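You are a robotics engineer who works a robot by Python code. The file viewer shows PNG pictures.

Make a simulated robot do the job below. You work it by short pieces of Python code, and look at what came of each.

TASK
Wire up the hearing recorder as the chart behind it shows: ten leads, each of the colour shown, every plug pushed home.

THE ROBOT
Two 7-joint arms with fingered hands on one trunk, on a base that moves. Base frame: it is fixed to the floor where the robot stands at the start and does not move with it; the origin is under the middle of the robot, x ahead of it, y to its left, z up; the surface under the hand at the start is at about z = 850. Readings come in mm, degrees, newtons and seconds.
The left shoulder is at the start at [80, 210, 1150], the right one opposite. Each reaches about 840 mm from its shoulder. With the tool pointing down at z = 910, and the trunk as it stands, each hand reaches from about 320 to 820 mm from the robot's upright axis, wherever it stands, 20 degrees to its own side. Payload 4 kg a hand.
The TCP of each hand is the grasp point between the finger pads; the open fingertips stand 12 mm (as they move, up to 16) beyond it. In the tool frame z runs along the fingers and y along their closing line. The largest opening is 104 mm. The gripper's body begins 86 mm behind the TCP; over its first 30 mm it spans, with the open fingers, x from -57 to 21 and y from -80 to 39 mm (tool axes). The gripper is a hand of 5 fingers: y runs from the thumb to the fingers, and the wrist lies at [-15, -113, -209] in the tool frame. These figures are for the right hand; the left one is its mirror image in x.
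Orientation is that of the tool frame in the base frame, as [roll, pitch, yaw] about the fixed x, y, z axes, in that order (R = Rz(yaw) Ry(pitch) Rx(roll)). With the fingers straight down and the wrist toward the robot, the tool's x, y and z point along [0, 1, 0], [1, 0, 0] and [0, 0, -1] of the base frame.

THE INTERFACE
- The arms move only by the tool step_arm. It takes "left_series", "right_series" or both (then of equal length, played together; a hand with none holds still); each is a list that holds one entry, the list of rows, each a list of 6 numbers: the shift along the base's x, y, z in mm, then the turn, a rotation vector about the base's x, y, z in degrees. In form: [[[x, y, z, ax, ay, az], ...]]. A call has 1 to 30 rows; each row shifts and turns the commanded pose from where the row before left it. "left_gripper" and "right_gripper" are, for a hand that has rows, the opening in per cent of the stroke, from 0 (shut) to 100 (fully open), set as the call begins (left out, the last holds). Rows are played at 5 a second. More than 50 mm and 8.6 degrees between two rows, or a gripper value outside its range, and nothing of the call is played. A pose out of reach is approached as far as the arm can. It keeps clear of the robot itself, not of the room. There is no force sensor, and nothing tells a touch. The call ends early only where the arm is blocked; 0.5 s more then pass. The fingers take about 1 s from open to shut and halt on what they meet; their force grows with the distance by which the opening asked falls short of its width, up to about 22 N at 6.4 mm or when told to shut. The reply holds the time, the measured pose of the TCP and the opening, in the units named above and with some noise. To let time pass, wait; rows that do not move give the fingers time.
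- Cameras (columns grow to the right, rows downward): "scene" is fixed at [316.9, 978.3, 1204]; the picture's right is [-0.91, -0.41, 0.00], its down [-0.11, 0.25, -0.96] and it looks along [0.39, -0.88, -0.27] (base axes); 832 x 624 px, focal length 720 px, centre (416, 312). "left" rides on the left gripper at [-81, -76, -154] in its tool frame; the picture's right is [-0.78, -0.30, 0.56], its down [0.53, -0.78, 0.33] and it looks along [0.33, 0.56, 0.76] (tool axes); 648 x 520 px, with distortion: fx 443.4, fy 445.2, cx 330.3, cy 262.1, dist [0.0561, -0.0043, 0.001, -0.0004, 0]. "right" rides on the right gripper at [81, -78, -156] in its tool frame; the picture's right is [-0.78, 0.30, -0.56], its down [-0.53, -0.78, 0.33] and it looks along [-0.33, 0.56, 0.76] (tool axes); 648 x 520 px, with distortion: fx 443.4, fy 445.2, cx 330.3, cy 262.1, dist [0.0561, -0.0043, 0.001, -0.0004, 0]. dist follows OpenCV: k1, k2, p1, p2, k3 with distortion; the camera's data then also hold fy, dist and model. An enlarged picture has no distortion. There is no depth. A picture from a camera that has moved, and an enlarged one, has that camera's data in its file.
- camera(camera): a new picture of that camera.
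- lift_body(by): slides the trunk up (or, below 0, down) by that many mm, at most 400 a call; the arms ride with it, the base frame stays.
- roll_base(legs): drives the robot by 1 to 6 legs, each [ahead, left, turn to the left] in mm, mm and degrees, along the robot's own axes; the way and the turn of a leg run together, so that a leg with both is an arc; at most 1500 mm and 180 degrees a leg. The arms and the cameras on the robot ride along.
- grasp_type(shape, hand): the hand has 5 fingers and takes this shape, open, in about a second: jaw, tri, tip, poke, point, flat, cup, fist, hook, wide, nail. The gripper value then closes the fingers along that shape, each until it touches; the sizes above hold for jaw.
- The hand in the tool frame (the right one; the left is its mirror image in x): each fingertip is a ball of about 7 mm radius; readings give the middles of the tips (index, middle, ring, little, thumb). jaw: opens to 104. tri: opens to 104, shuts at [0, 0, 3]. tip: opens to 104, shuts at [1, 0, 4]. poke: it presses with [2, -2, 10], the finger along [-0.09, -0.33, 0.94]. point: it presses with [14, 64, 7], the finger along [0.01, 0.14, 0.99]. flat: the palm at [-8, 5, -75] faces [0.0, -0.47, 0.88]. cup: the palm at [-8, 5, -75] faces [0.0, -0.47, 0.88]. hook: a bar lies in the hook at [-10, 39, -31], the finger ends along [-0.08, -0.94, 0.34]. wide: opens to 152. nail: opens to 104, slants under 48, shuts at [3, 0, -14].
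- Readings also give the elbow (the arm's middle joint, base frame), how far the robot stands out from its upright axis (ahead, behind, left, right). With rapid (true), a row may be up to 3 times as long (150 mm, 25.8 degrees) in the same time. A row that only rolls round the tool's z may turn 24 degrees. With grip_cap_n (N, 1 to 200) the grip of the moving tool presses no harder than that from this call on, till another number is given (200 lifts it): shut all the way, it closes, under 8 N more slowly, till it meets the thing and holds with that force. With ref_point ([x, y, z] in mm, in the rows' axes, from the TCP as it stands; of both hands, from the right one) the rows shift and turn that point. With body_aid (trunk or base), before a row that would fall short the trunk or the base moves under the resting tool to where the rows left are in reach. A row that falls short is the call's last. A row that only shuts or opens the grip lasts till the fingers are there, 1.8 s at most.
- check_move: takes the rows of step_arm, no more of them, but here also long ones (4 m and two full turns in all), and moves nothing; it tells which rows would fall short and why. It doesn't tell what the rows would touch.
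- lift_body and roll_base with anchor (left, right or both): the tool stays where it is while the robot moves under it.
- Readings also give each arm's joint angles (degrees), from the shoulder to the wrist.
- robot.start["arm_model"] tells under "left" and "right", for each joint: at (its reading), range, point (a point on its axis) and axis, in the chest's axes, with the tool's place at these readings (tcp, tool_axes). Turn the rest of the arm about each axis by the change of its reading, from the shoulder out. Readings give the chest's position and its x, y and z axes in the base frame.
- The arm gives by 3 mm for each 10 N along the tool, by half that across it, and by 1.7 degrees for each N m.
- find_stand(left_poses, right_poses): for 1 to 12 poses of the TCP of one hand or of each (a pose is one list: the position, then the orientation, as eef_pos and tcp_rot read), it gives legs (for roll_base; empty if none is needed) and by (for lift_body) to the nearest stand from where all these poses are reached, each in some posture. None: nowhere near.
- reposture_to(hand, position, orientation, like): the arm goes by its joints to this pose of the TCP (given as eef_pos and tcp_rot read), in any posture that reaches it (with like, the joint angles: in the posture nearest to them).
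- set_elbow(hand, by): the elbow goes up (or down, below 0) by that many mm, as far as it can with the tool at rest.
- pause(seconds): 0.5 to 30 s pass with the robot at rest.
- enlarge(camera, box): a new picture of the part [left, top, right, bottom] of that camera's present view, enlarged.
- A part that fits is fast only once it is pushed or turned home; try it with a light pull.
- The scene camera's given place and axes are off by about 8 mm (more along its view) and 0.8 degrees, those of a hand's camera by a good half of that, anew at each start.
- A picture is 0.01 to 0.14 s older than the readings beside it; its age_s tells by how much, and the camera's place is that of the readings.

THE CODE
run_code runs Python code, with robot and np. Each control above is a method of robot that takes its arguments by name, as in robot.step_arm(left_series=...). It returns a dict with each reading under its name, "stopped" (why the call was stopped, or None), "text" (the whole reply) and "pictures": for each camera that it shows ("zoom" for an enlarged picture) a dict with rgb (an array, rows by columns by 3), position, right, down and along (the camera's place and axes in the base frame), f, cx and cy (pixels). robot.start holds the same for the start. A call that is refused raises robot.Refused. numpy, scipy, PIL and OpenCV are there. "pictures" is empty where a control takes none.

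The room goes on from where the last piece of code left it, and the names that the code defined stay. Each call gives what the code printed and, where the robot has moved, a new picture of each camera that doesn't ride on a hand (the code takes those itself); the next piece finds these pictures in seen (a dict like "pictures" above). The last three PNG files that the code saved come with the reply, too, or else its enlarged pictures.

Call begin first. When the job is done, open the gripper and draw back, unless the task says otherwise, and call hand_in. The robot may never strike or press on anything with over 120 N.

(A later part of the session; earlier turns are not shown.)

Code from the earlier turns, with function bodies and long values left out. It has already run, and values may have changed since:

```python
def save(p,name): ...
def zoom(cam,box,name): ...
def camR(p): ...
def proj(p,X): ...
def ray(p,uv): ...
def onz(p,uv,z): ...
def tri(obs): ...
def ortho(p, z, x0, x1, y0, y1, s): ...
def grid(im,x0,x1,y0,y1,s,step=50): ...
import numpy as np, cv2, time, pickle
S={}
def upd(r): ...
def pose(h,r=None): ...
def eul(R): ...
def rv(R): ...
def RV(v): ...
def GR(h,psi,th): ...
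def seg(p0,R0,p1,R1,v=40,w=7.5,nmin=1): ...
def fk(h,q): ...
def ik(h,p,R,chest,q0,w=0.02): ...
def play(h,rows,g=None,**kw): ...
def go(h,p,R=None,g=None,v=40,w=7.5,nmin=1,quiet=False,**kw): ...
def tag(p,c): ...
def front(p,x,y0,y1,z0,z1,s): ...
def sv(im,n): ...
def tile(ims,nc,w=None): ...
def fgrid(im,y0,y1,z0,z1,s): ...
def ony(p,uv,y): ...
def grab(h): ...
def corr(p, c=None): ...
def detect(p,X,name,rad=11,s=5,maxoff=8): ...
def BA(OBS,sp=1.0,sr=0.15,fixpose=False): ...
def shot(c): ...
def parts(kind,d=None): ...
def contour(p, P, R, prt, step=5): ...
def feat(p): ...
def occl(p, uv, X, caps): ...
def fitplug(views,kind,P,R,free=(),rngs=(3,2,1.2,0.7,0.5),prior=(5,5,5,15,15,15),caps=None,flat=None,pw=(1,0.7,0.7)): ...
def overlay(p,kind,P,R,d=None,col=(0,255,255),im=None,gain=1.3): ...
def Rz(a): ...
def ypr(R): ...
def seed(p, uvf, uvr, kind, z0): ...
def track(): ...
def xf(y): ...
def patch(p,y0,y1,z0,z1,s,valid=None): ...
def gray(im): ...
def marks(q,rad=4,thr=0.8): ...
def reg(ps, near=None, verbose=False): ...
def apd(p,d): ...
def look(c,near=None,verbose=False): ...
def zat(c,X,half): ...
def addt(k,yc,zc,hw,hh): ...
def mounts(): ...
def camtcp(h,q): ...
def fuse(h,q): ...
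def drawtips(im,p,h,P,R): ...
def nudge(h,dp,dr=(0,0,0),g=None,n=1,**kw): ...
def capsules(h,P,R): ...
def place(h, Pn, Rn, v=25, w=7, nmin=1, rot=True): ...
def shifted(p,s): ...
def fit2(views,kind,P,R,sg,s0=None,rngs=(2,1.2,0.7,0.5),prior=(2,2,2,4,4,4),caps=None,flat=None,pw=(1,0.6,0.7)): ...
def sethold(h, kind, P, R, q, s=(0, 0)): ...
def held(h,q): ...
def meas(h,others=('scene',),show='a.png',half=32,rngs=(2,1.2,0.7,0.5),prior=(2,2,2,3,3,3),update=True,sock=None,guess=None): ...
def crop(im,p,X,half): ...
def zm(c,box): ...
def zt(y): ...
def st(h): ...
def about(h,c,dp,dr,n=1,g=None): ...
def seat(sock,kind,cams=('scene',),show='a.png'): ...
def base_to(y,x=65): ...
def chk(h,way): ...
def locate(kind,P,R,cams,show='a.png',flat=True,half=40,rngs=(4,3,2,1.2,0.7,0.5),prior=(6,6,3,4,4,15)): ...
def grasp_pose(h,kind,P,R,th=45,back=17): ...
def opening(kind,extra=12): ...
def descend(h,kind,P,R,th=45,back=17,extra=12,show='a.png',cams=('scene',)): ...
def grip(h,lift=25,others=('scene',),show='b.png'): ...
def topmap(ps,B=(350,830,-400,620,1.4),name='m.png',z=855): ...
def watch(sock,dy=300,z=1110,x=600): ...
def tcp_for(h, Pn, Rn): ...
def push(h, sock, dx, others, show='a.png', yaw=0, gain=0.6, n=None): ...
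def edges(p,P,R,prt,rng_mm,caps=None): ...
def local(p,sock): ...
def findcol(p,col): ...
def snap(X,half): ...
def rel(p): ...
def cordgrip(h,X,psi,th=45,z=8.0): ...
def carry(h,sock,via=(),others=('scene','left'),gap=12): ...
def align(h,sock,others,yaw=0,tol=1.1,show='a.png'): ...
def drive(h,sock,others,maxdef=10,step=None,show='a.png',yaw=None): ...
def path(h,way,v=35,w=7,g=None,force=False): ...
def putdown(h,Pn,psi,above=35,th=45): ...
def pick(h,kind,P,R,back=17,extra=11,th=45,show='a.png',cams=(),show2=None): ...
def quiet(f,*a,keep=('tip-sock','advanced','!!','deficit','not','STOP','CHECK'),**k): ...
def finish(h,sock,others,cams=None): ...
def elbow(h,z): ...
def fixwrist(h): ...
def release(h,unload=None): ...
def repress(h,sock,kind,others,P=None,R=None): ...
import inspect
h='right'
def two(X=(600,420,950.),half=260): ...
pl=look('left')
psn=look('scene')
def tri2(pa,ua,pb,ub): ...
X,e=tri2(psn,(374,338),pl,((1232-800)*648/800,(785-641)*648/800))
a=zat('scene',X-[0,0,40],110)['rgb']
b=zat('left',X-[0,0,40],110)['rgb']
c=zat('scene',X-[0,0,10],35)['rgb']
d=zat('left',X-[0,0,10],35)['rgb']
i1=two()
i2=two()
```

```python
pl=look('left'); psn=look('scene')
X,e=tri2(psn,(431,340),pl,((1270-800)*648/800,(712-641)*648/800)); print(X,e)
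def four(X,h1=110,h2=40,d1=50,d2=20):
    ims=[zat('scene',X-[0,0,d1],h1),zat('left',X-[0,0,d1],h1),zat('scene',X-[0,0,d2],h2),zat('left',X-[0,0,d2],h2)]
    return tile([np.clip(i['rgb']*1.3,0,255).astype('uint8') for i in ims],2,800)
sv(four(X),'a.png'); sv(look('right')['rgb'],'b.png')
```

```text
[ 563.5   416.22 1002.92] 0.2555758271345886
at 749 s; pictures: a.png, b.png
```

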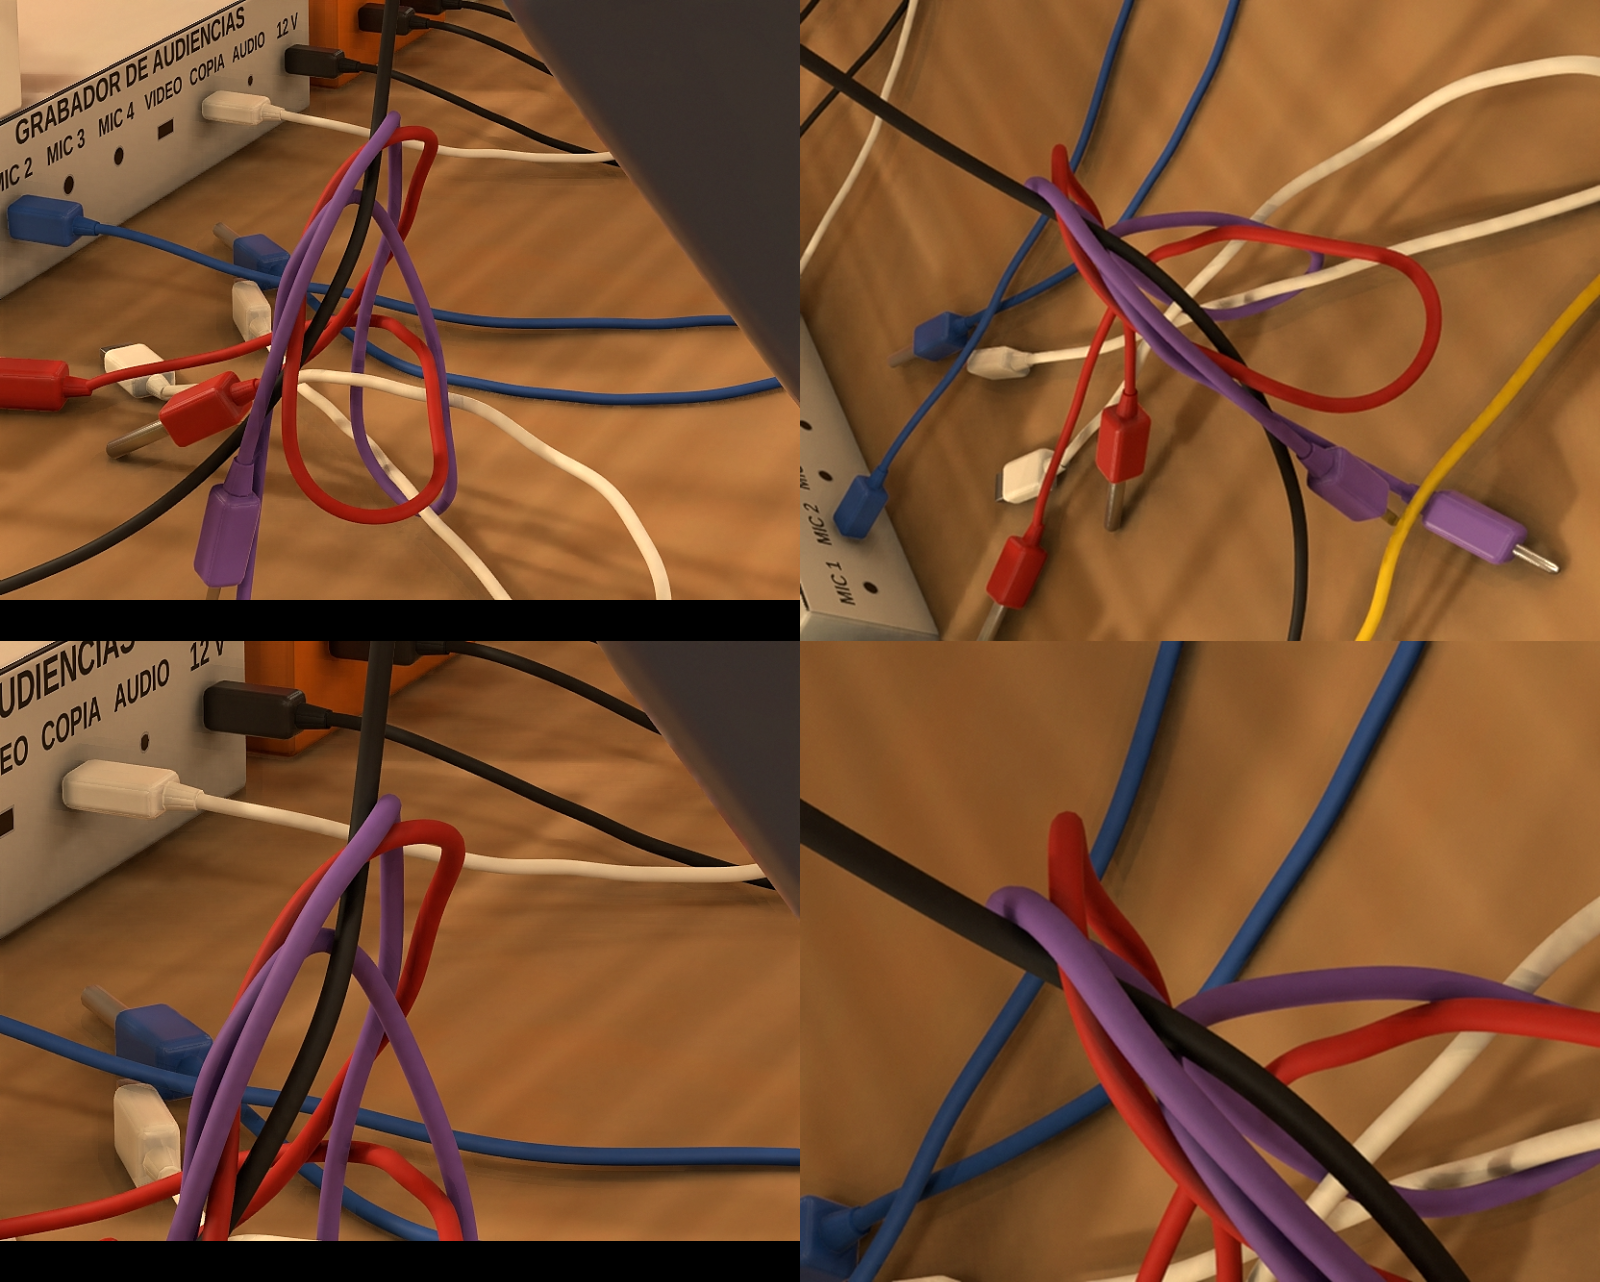

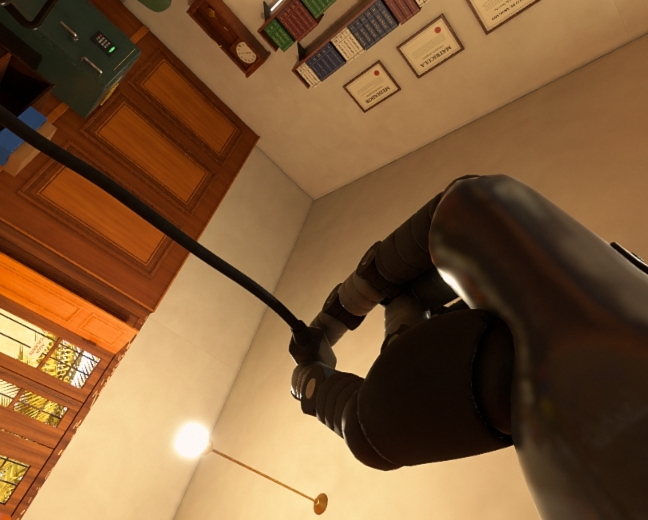

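```python
pl=look('left'); psn=look('scene')
topmap([pl],B=(480,830,250,620,2.4))
a=zat('scene',np.array([750,505,857.]),70)['rgb']; b=zat('left',np.array([750,505,857.]),70)['rgb']
sv(tile([a,b],2,700),'a.png')
print(GR('left',0,25),pose('left'))
```

```text
[[ 0.91  0.    0.42]
 [ 0.   -1.    0.  ]
 [ 0.42  0.   -0.91]] (array([ 600.3,  656.4, 1110.1]), array([[ 0.91,  0.  ,  0.42],
       [ 0.  , -1.  ,  0.  ],
       [ 0.42, -0.  , -0.91]]))
at 749 s; pictures: m.png, a.png
```

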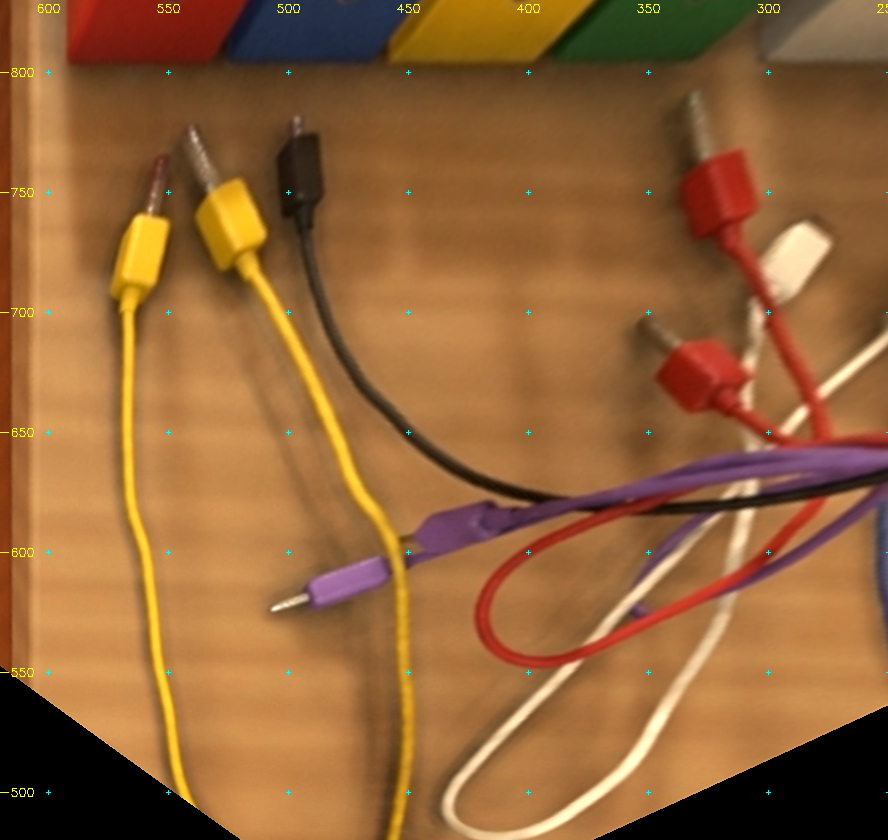

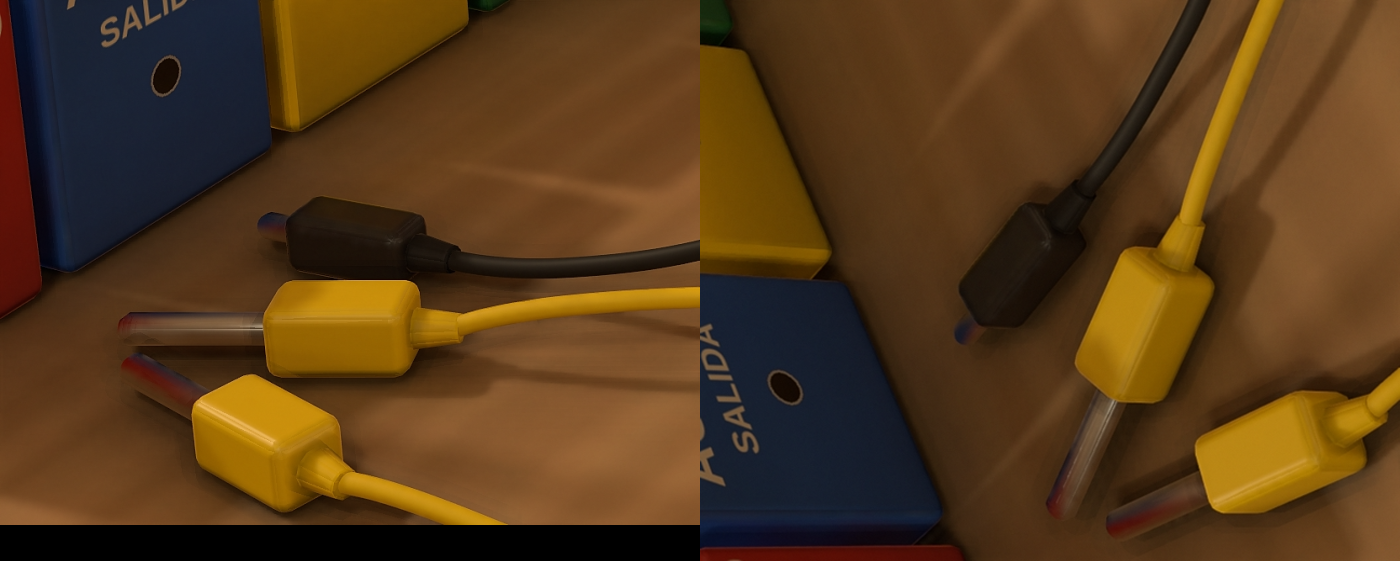

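```python
def roll(dx,dy=0,anchor=None):
    kw={'anchor':anchor} if anchor else {}
    upd(robot.roll_base(legs=[[float(dx),float(dy),0.0]],**kw)); print('base',S['robot x, y, heading'],S['stopped'],'R',S['right_eef_pos'],'L',S['left_eef_pos'])
path(h,[(np.array([490,400,1290.]),GR(h,0,100))],v=15)
roll(-80,0,'left')
nudge(h,[0,0,-40],n=4)
i1=two((560,420,930.),230)
roll(-70,0,'left')
nudge(h,[0,0,-50],n=4)
i2=two((560,420,930.),230)
sv(np.vstack([np.array(i1),np.array(i2)]),'a.png')
```

```text
right at [ 489.7  402.7 1291.5] err [-0.3  2.7  1.5] [-0.02 -0.2  -0.  ] elbow [434.7, 39.9, 1196.6] q [ 11.  94. -68. 126.  12. -79. -20.]
base [-19.5, 326.3, -0.2] None R [412.0, 401.7, 1289.3] L [601.5, 657.0, 1110.0]
base [-84.2, 328.4, 0.1] None R [341.9, 402.4, 1250.4] L [600.9, 658.4, 1109.5]
at 758 s; pictures: scene, a.png
```

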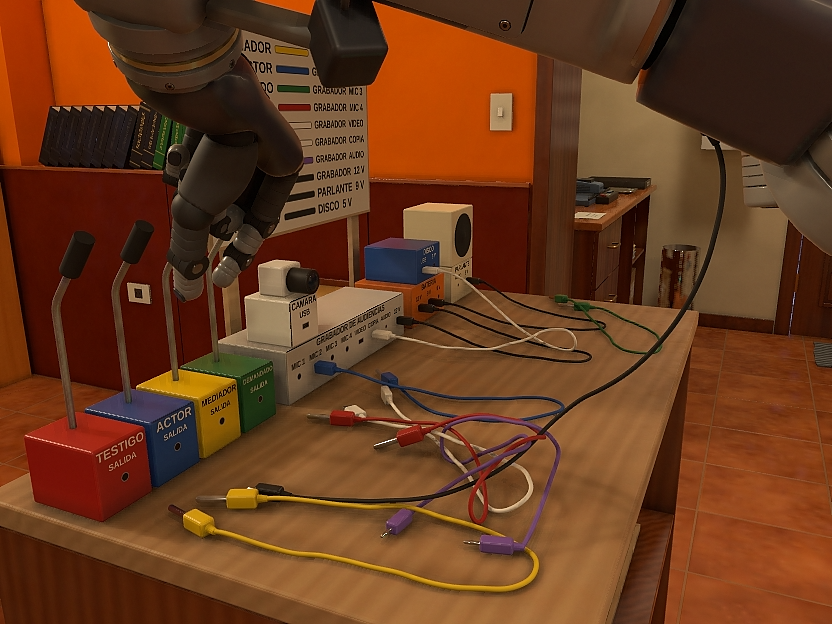

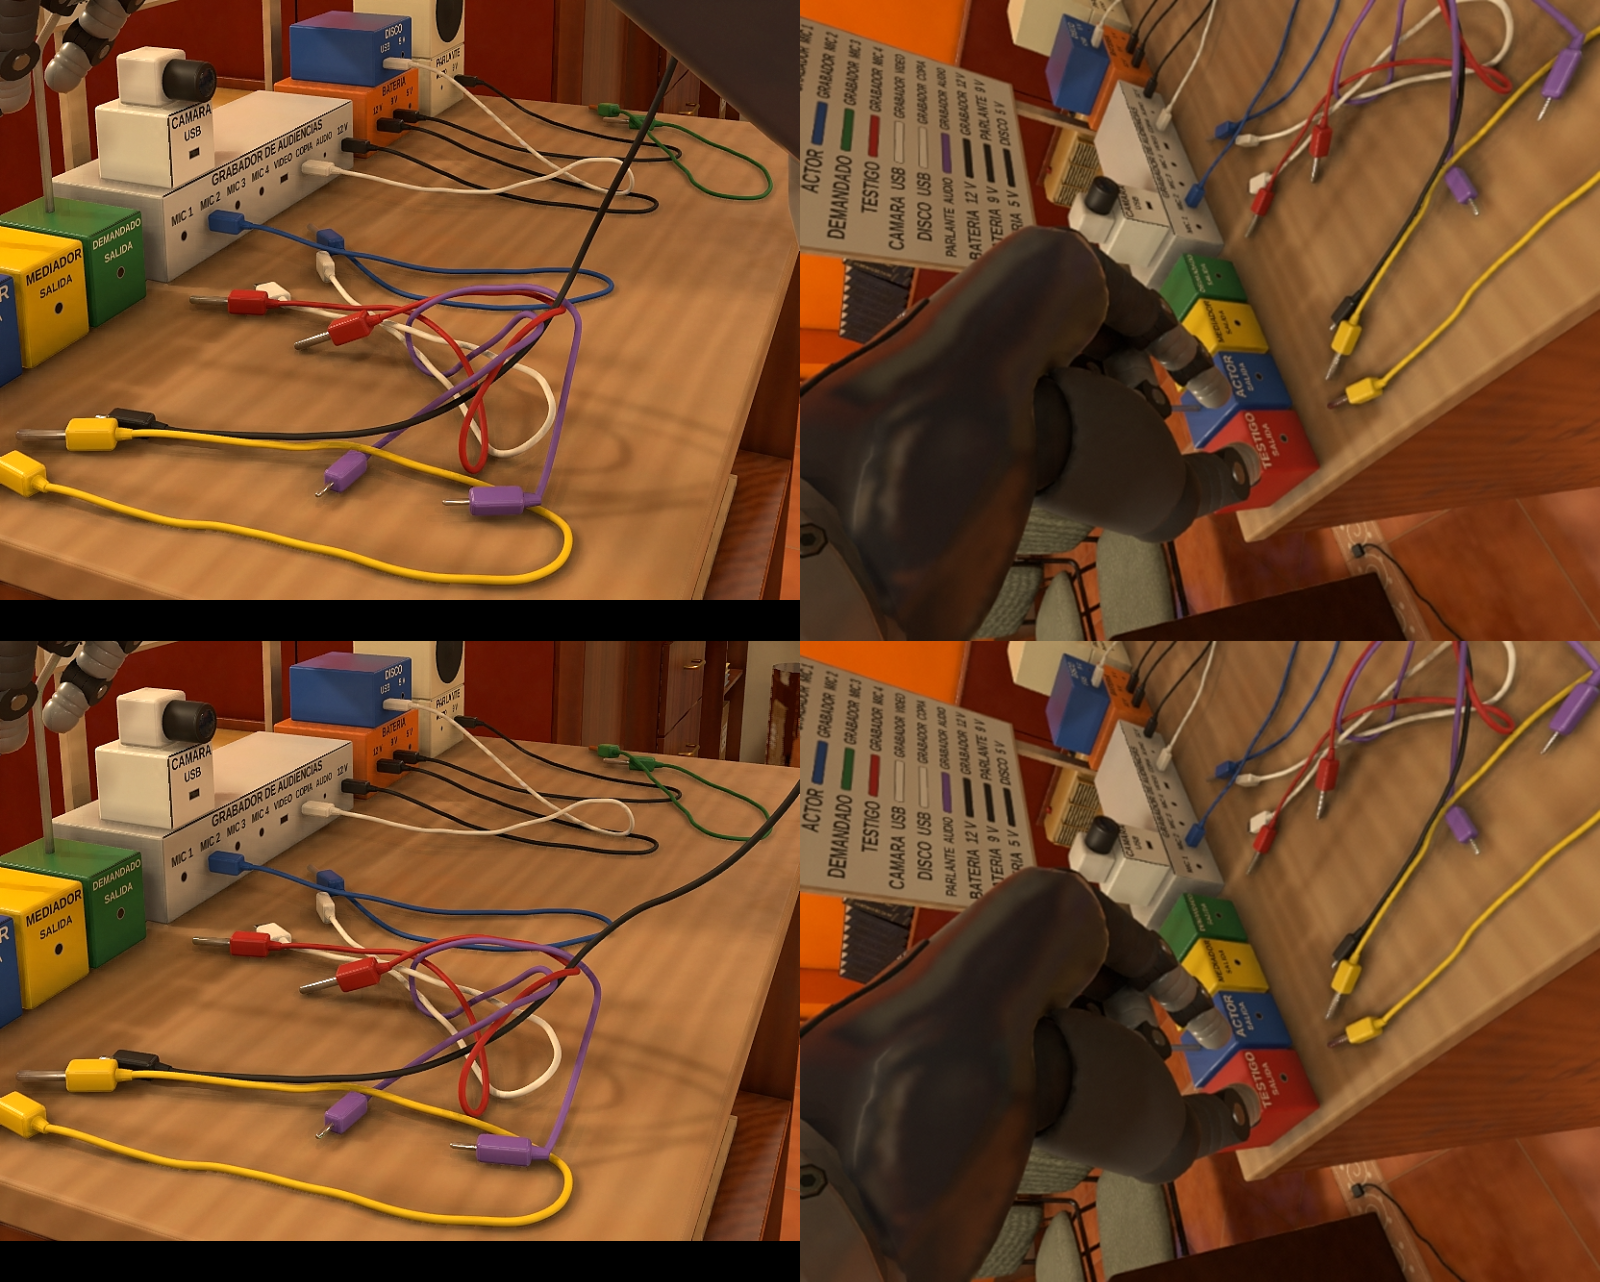

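```python
path('left',[(np.array([520,640,1130.]),GR('left',0,12))])
pl=look('left'); psn=look('scene')
X=np.array([500,410,915.])
sv(four(X,130,70,10,0),'a.png')
```

```text
left at [ 518.8  637.3 1129.5] err [-1.2 -2.7 -0.5] [ 0.1  -0.3  -0.18] elbow [225.4, 726.2, 1182.8] q [  36.   92.  -42.   37.   91. -108.  -87.]
at 760 s; pictures: scene, a.png
```

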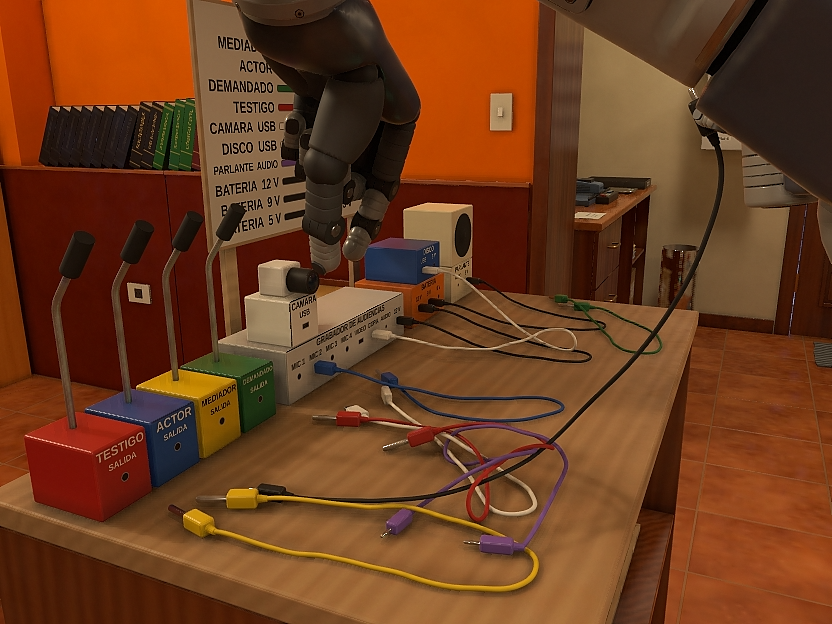

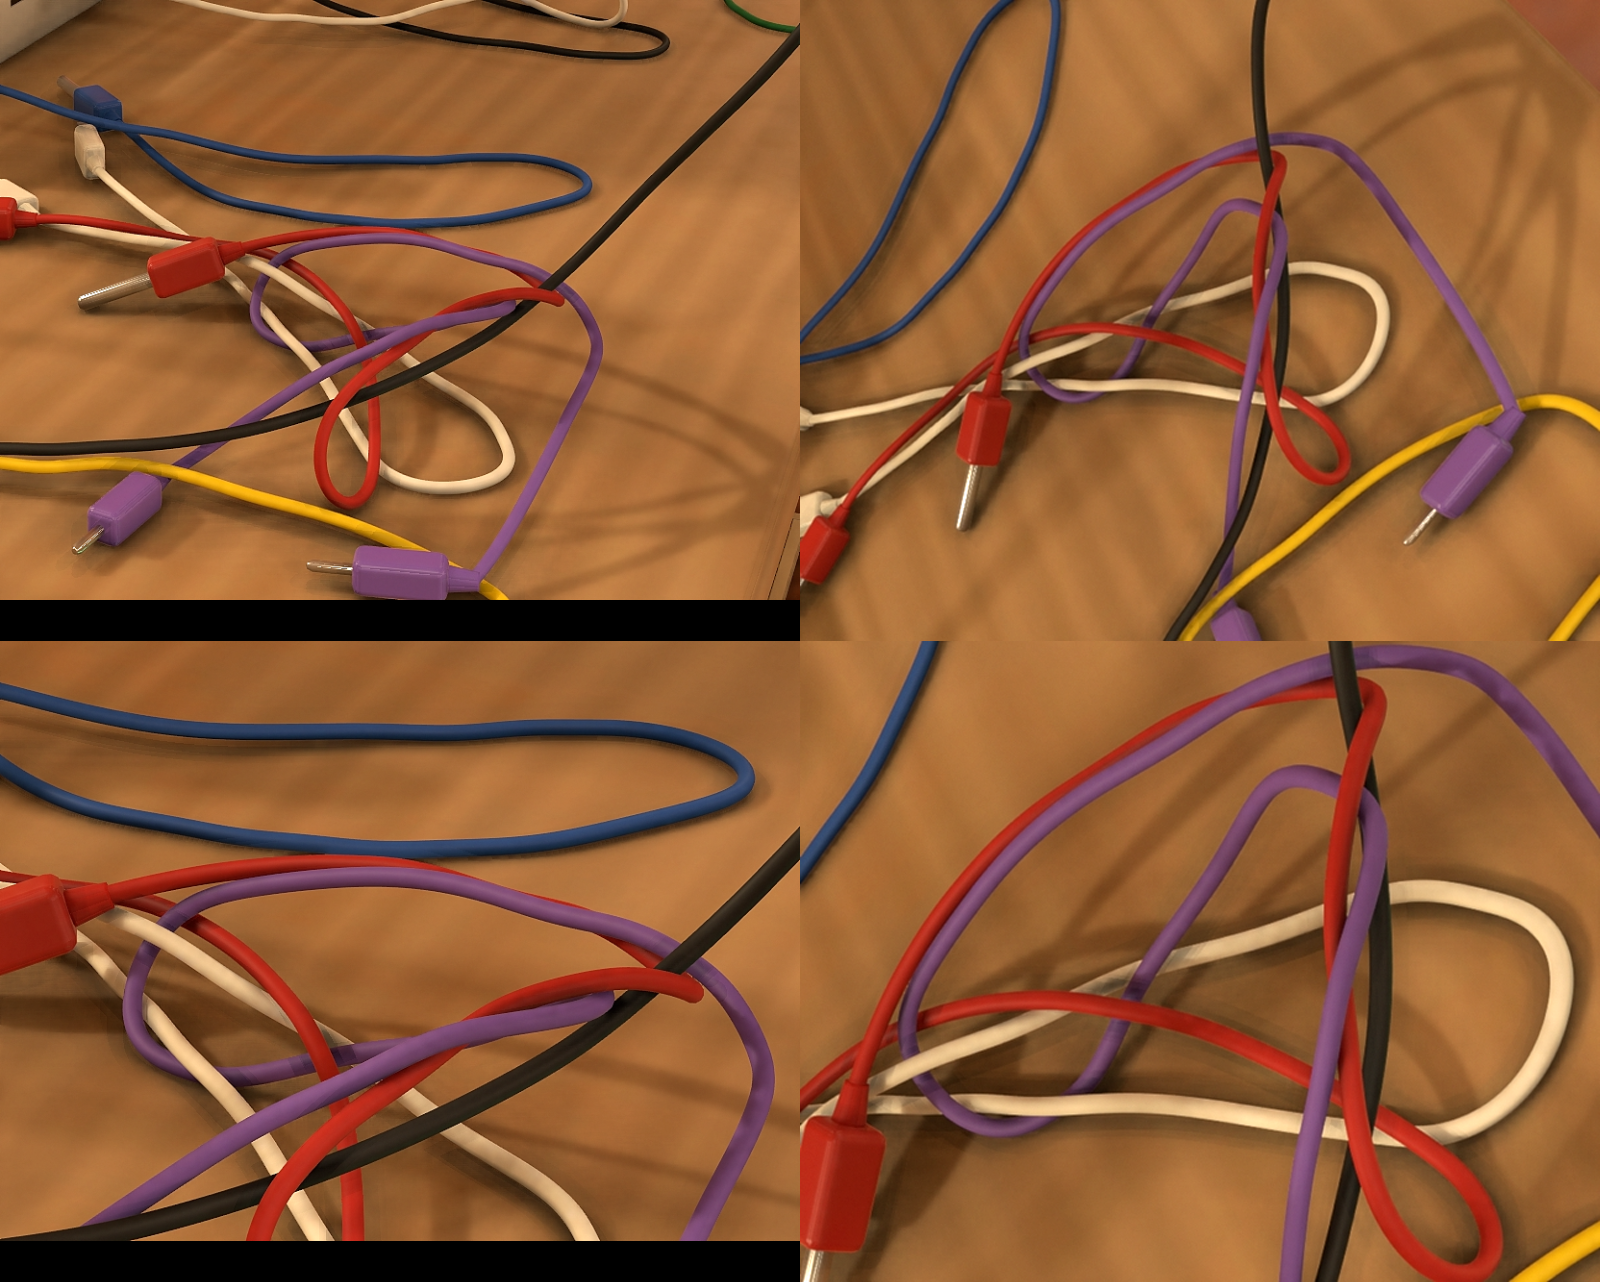

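```python
path(h,[(np.array([365,330,1110.]),GR(h,0,85))],v=15)
i1=two((560,400,900.),230)
nudge(h,[0,-80,-50],n=6)
roll(80,0,'left')
path(h,[(np.array([520,200,1020.]),GR(h,0,65))],v=15)
i2=two((560,400,900.),230)
sv(np.vstack([np.array(i1),np.array(i2)]),'a.png')
```

```text
right at [ 364.7  331.5 1110. ] err [-0.3  1.5  0. ] [-0.04  0.2  -0.2 ] elbow [213.9, -73.3, 1107.2] q [ 38.  74. -98. 134.  -9. -61.  -6.]
base [-9.1, 327.2, -0.1] None R [442.3, 251.0, 1058.6] L [517.2, 638.0, 1131.8]
right at [ 520.3  202.  1019.9] err [ 0.3  2.  -0.1] [-0.21 -0.1   0.05] elbow [189.0, -161.2, 1216.9] q [  64.   95. -108.  119.    5.  -15.   11.]
at 769 s; pictures: scene, a.png
```

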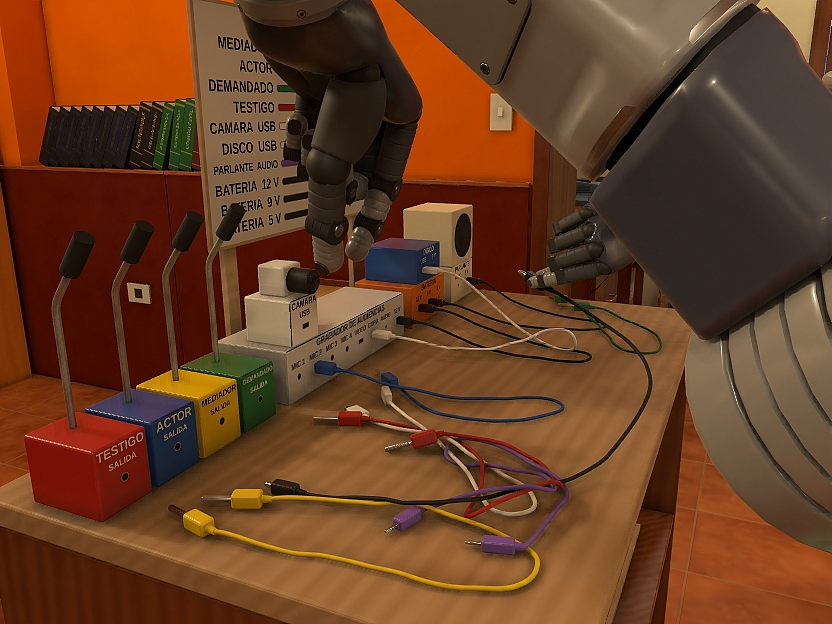

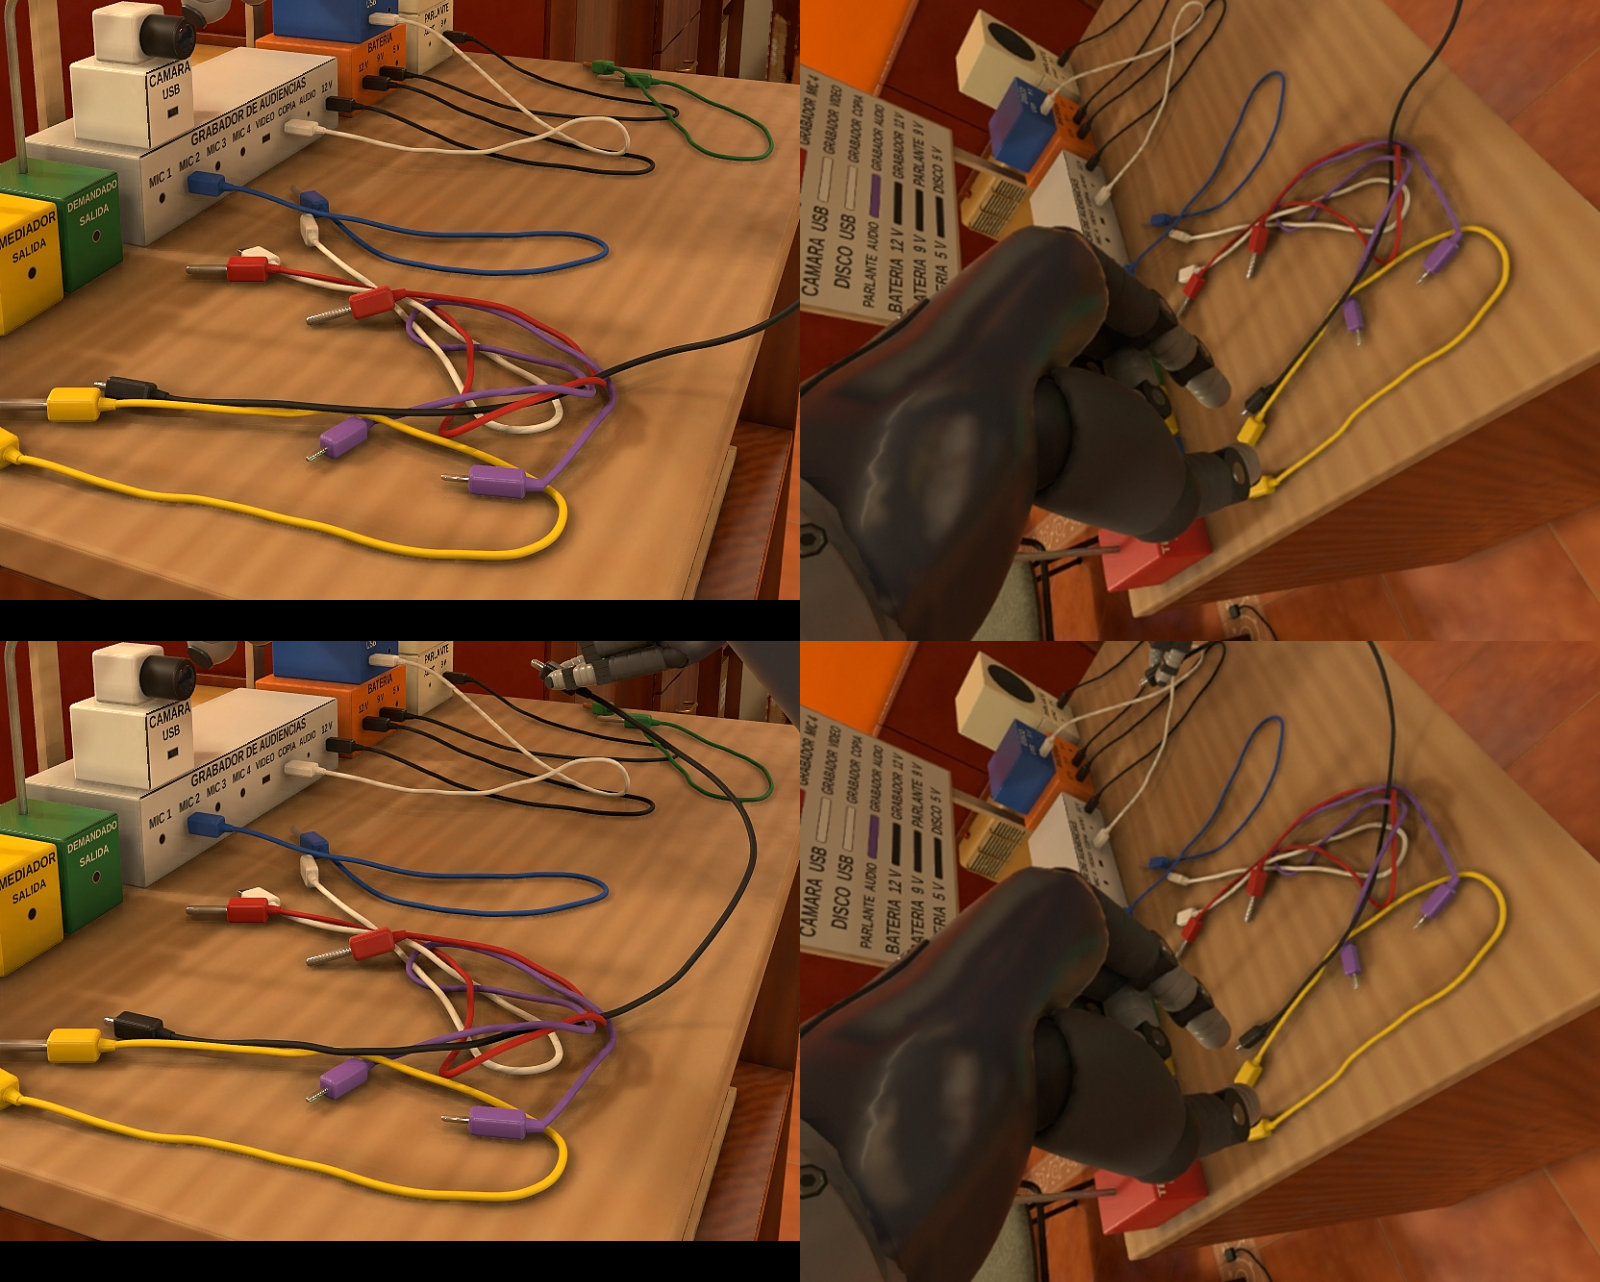

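```python
path('left',[(np.array([470,600,1060.]),GR('left',0,5))])
pl=look('left'); psn=look('scene')
X=np.array([530,420,870.])
a=zat('left',X,120)['rgb']; b=zat('left',np.array([500,430,875.]),60)['rgb']; c=zat('scene',np.array([520,430,875.]),80)['rgb']; d=zat('left',np.array([610,360,865.]),60)['rgb']
sv(tile([np.clip(i*1.2,0,255).astype('uint8') for i in (a,b,c,d)],2,900),'a.png')
```

```text
left at [ 471.9  603.3 1058.7] err [ 1.9  3.3 -1.3] [-0.   0.3  0.1] elbow [218.3, 790.0, 1115.7] q [  57.   78.  -56.   78.  105. -103.  -66.]
at 771 s; pictures: scene, a.png
```

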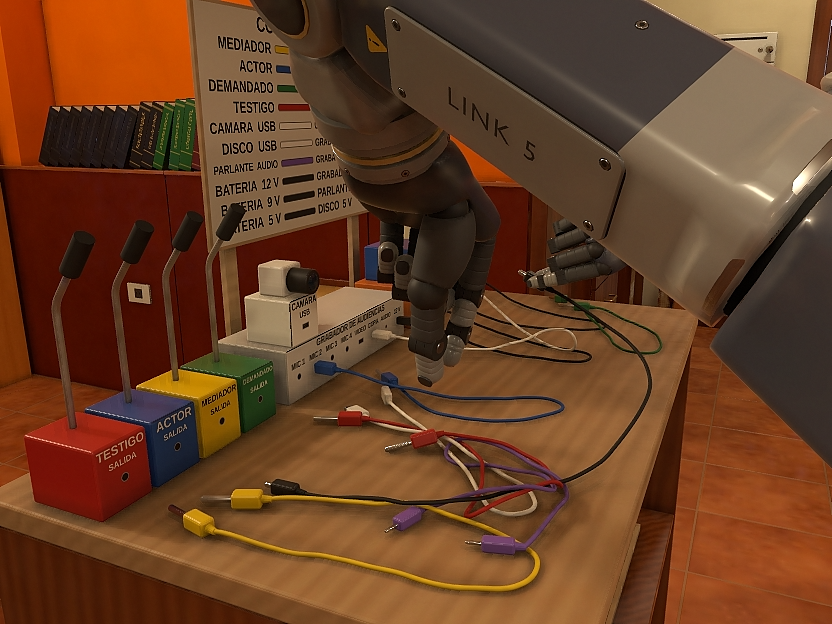

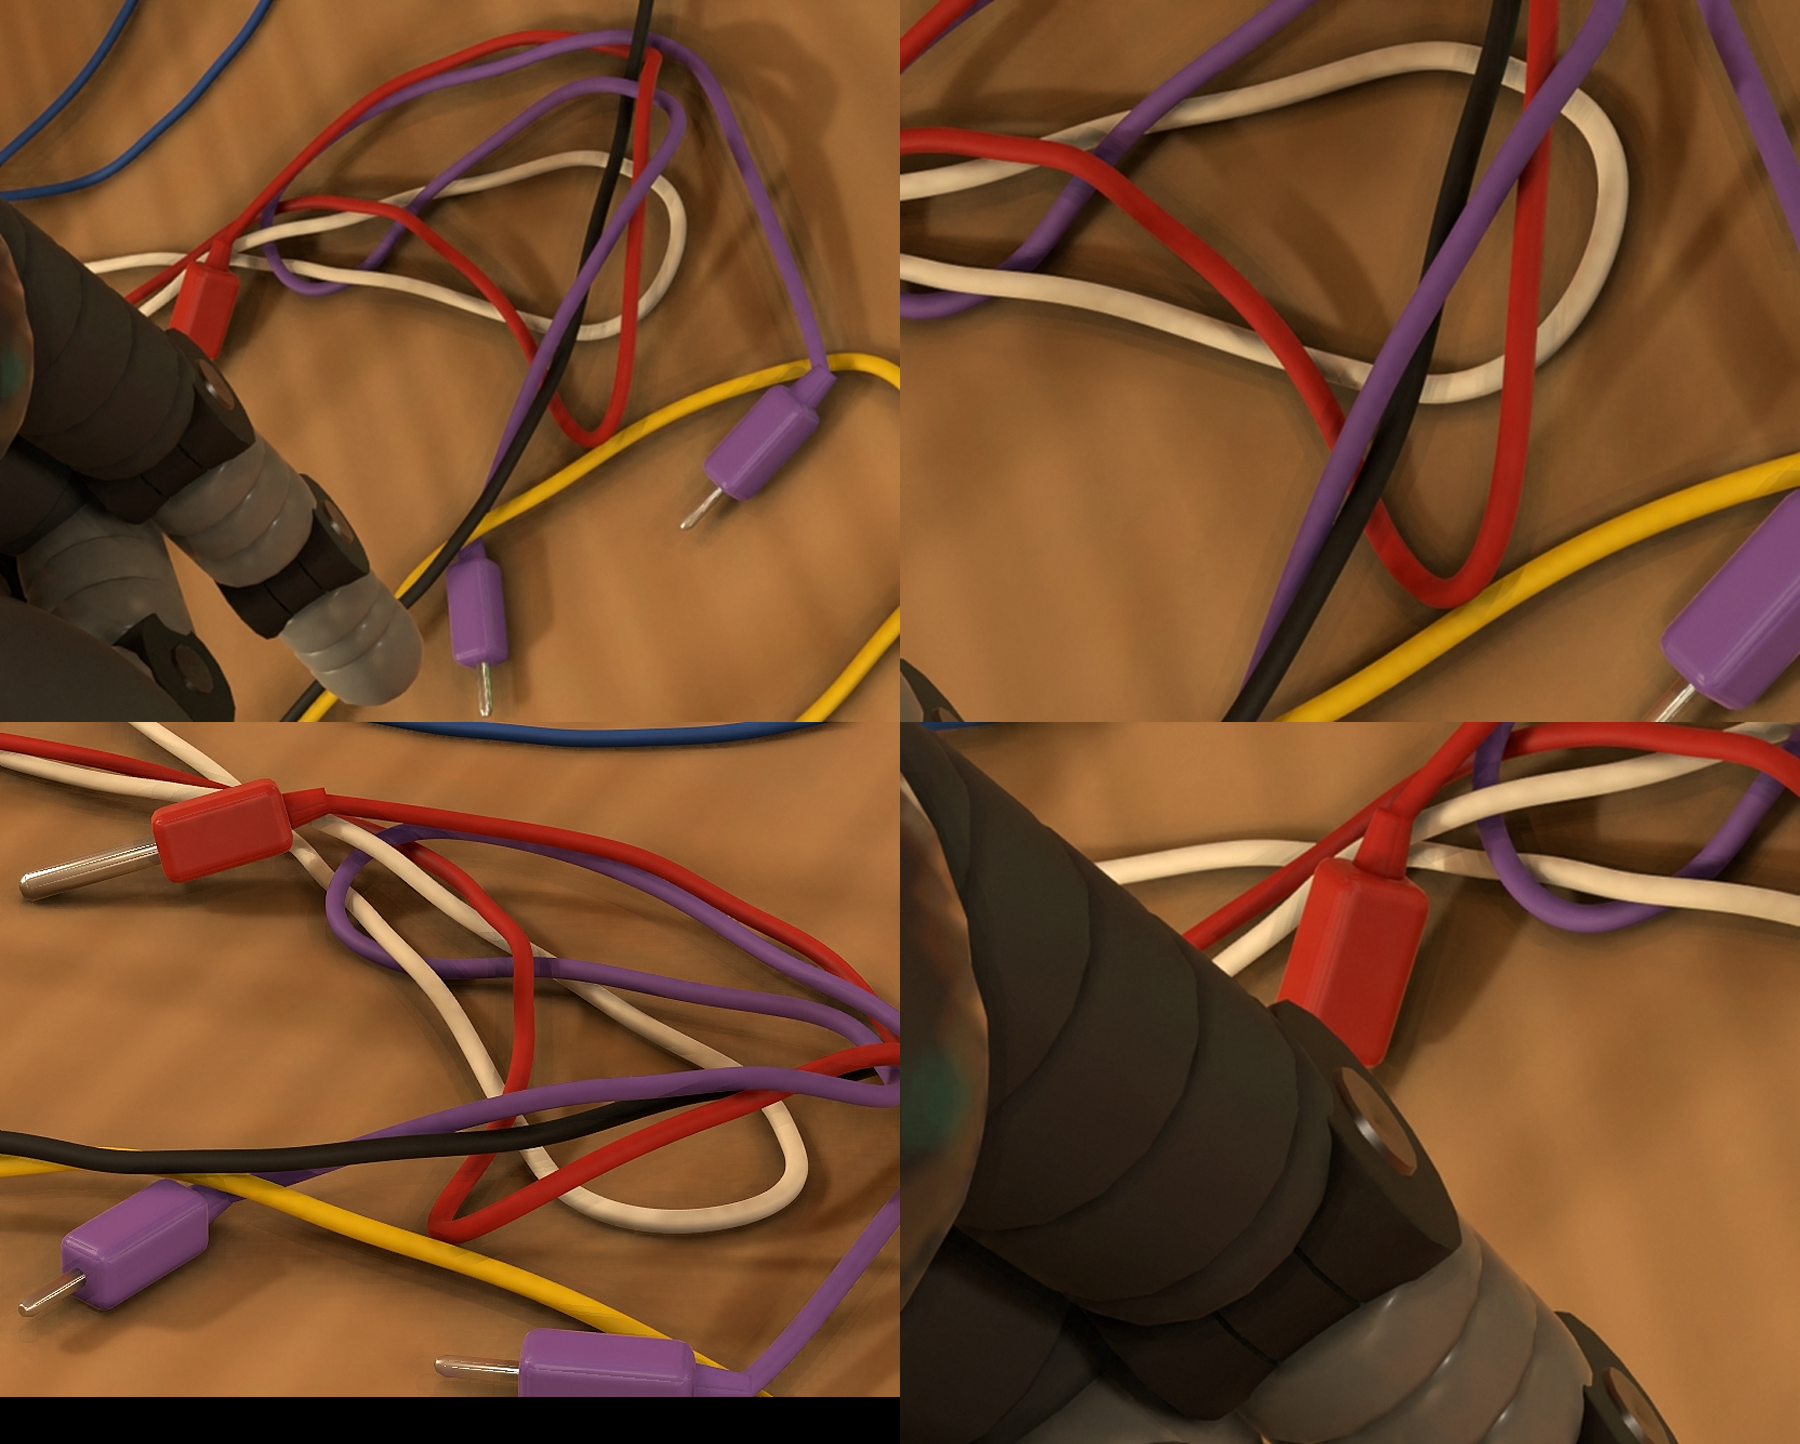

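```python
elbow(h,1120)
path(h,[(np.array([480,170,960.]),GR(h,-30,50)),(np.array([470,150,900.]),GR(h,-50,45))],v=15)
pl=look('left'); psn=look('scene')
a=zat('left',np.array([510,410,870.]),110)['rgb']; c=zat('scene',np.array([500,425,870.]),70)['rgb']
sv(tile([np.clip(i*1.2,0,255).astype('uint8') for i in (a,c)],2,950),'a.png')
```

```text
elbow [166.8, -162.2, 1128.6] [ 68.  77. -99. 118.  41. -22. -39.]
right at [469.5 150.9 901.1] err [-0.5  0.9  1.1] [-0.09  0.11 -0.04] elbow [140.1, -54.2, 950.7] q [  62.   37. -100.  120.   -8.  -76.   -3.]
at 775 s; pictures: scene, a.png
```

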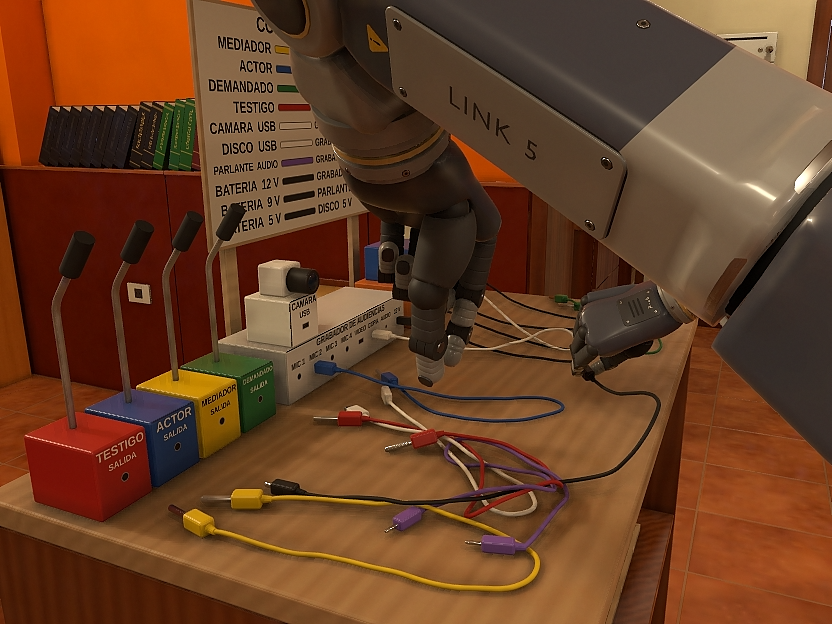

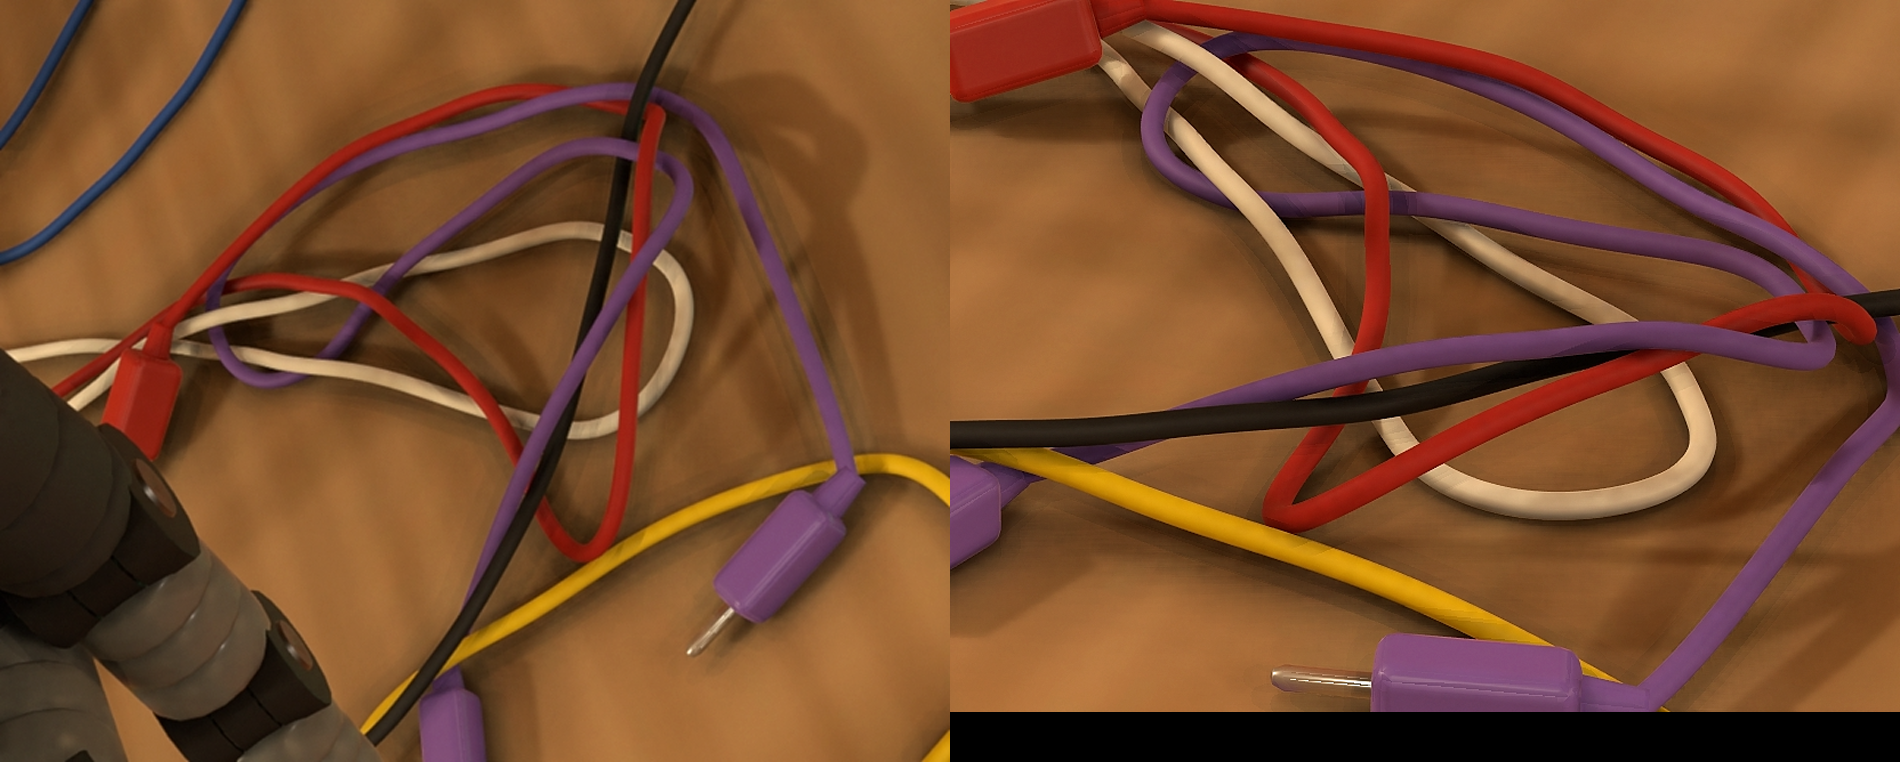

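```python
from PIL import Image,ImageDraw
za=zat('left',np.array([510,410,870.]),110); zc=zat('scene',np.array([500,425,870.]),70)
ka=za['rgb'].shape[1]/950; kc=zc['rgb'].shape[1]/950
pts={'apex':(690,180),'r2':(638,268),'r1':(648,158),'LL':(600,335),'B1':(603,275),'B2':(560,425),'Rm':(628,420),'RL':(520,178),'RL2':(450,230),'UB':(660,112),'F':(735,190),'tip':(590,552)}
im=Image.fromarray(np.clip(zc['rgb']*1.2,0,255).astype('uint8')).resize((1664,1248)); d=ImageDraw.Draw(im); s=1664/zc['rgb'].shape[1]
for n,uv in pts.items():
    Q=[onz(za,np.array(uv)*ka,z) for z in range(853,894,5)]
    U=[np.array(proj(zc,q)).ravel()[:2]*s for q in Q]
    d.line([tuple(u) for u in U],fill=(0,255,255),width=1)
    for i,u in enumerate(U): d.ellipse([u[0]-2,u[1]-2,u[0]+2,u[1]+2],fill=(255,255,0) if i%2==0 else (0,255,255))
    d.text(tuple(U[-1]+[3,-10]),n,fill=(255,255,255)); print(n,np.round(Q[0]),np.round(Q[4]))
im.save('a.png')
```

```text
apex [448. 388. 853.] [444. 404. 873.]
r2 [469. 399. 853.] [463. 415. 873.]
r1 [454. 375. 853.] [450. 392. 873.]
LL [484. 408. 853.] [478. 423. 873.]
B1 [477. 394. 853.] [471. 410. 873.]
B2 [502. 422. 853.] [495. 436. 873.]
Rm [487. 432. 853.] [481. 446. 873.]
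RL [484. 354. 853.] [478. 372. 873.]
RL2 [506. 353. 853.] [499. 371. 873.]
UB [446. 366. 853.] [442. 384. 873.]
F [441. 398. 853.] [437. 414. 873.]
tip [509. 455. 853.] [501. 468. 873.]
at 775 s; pictures: a.png
```

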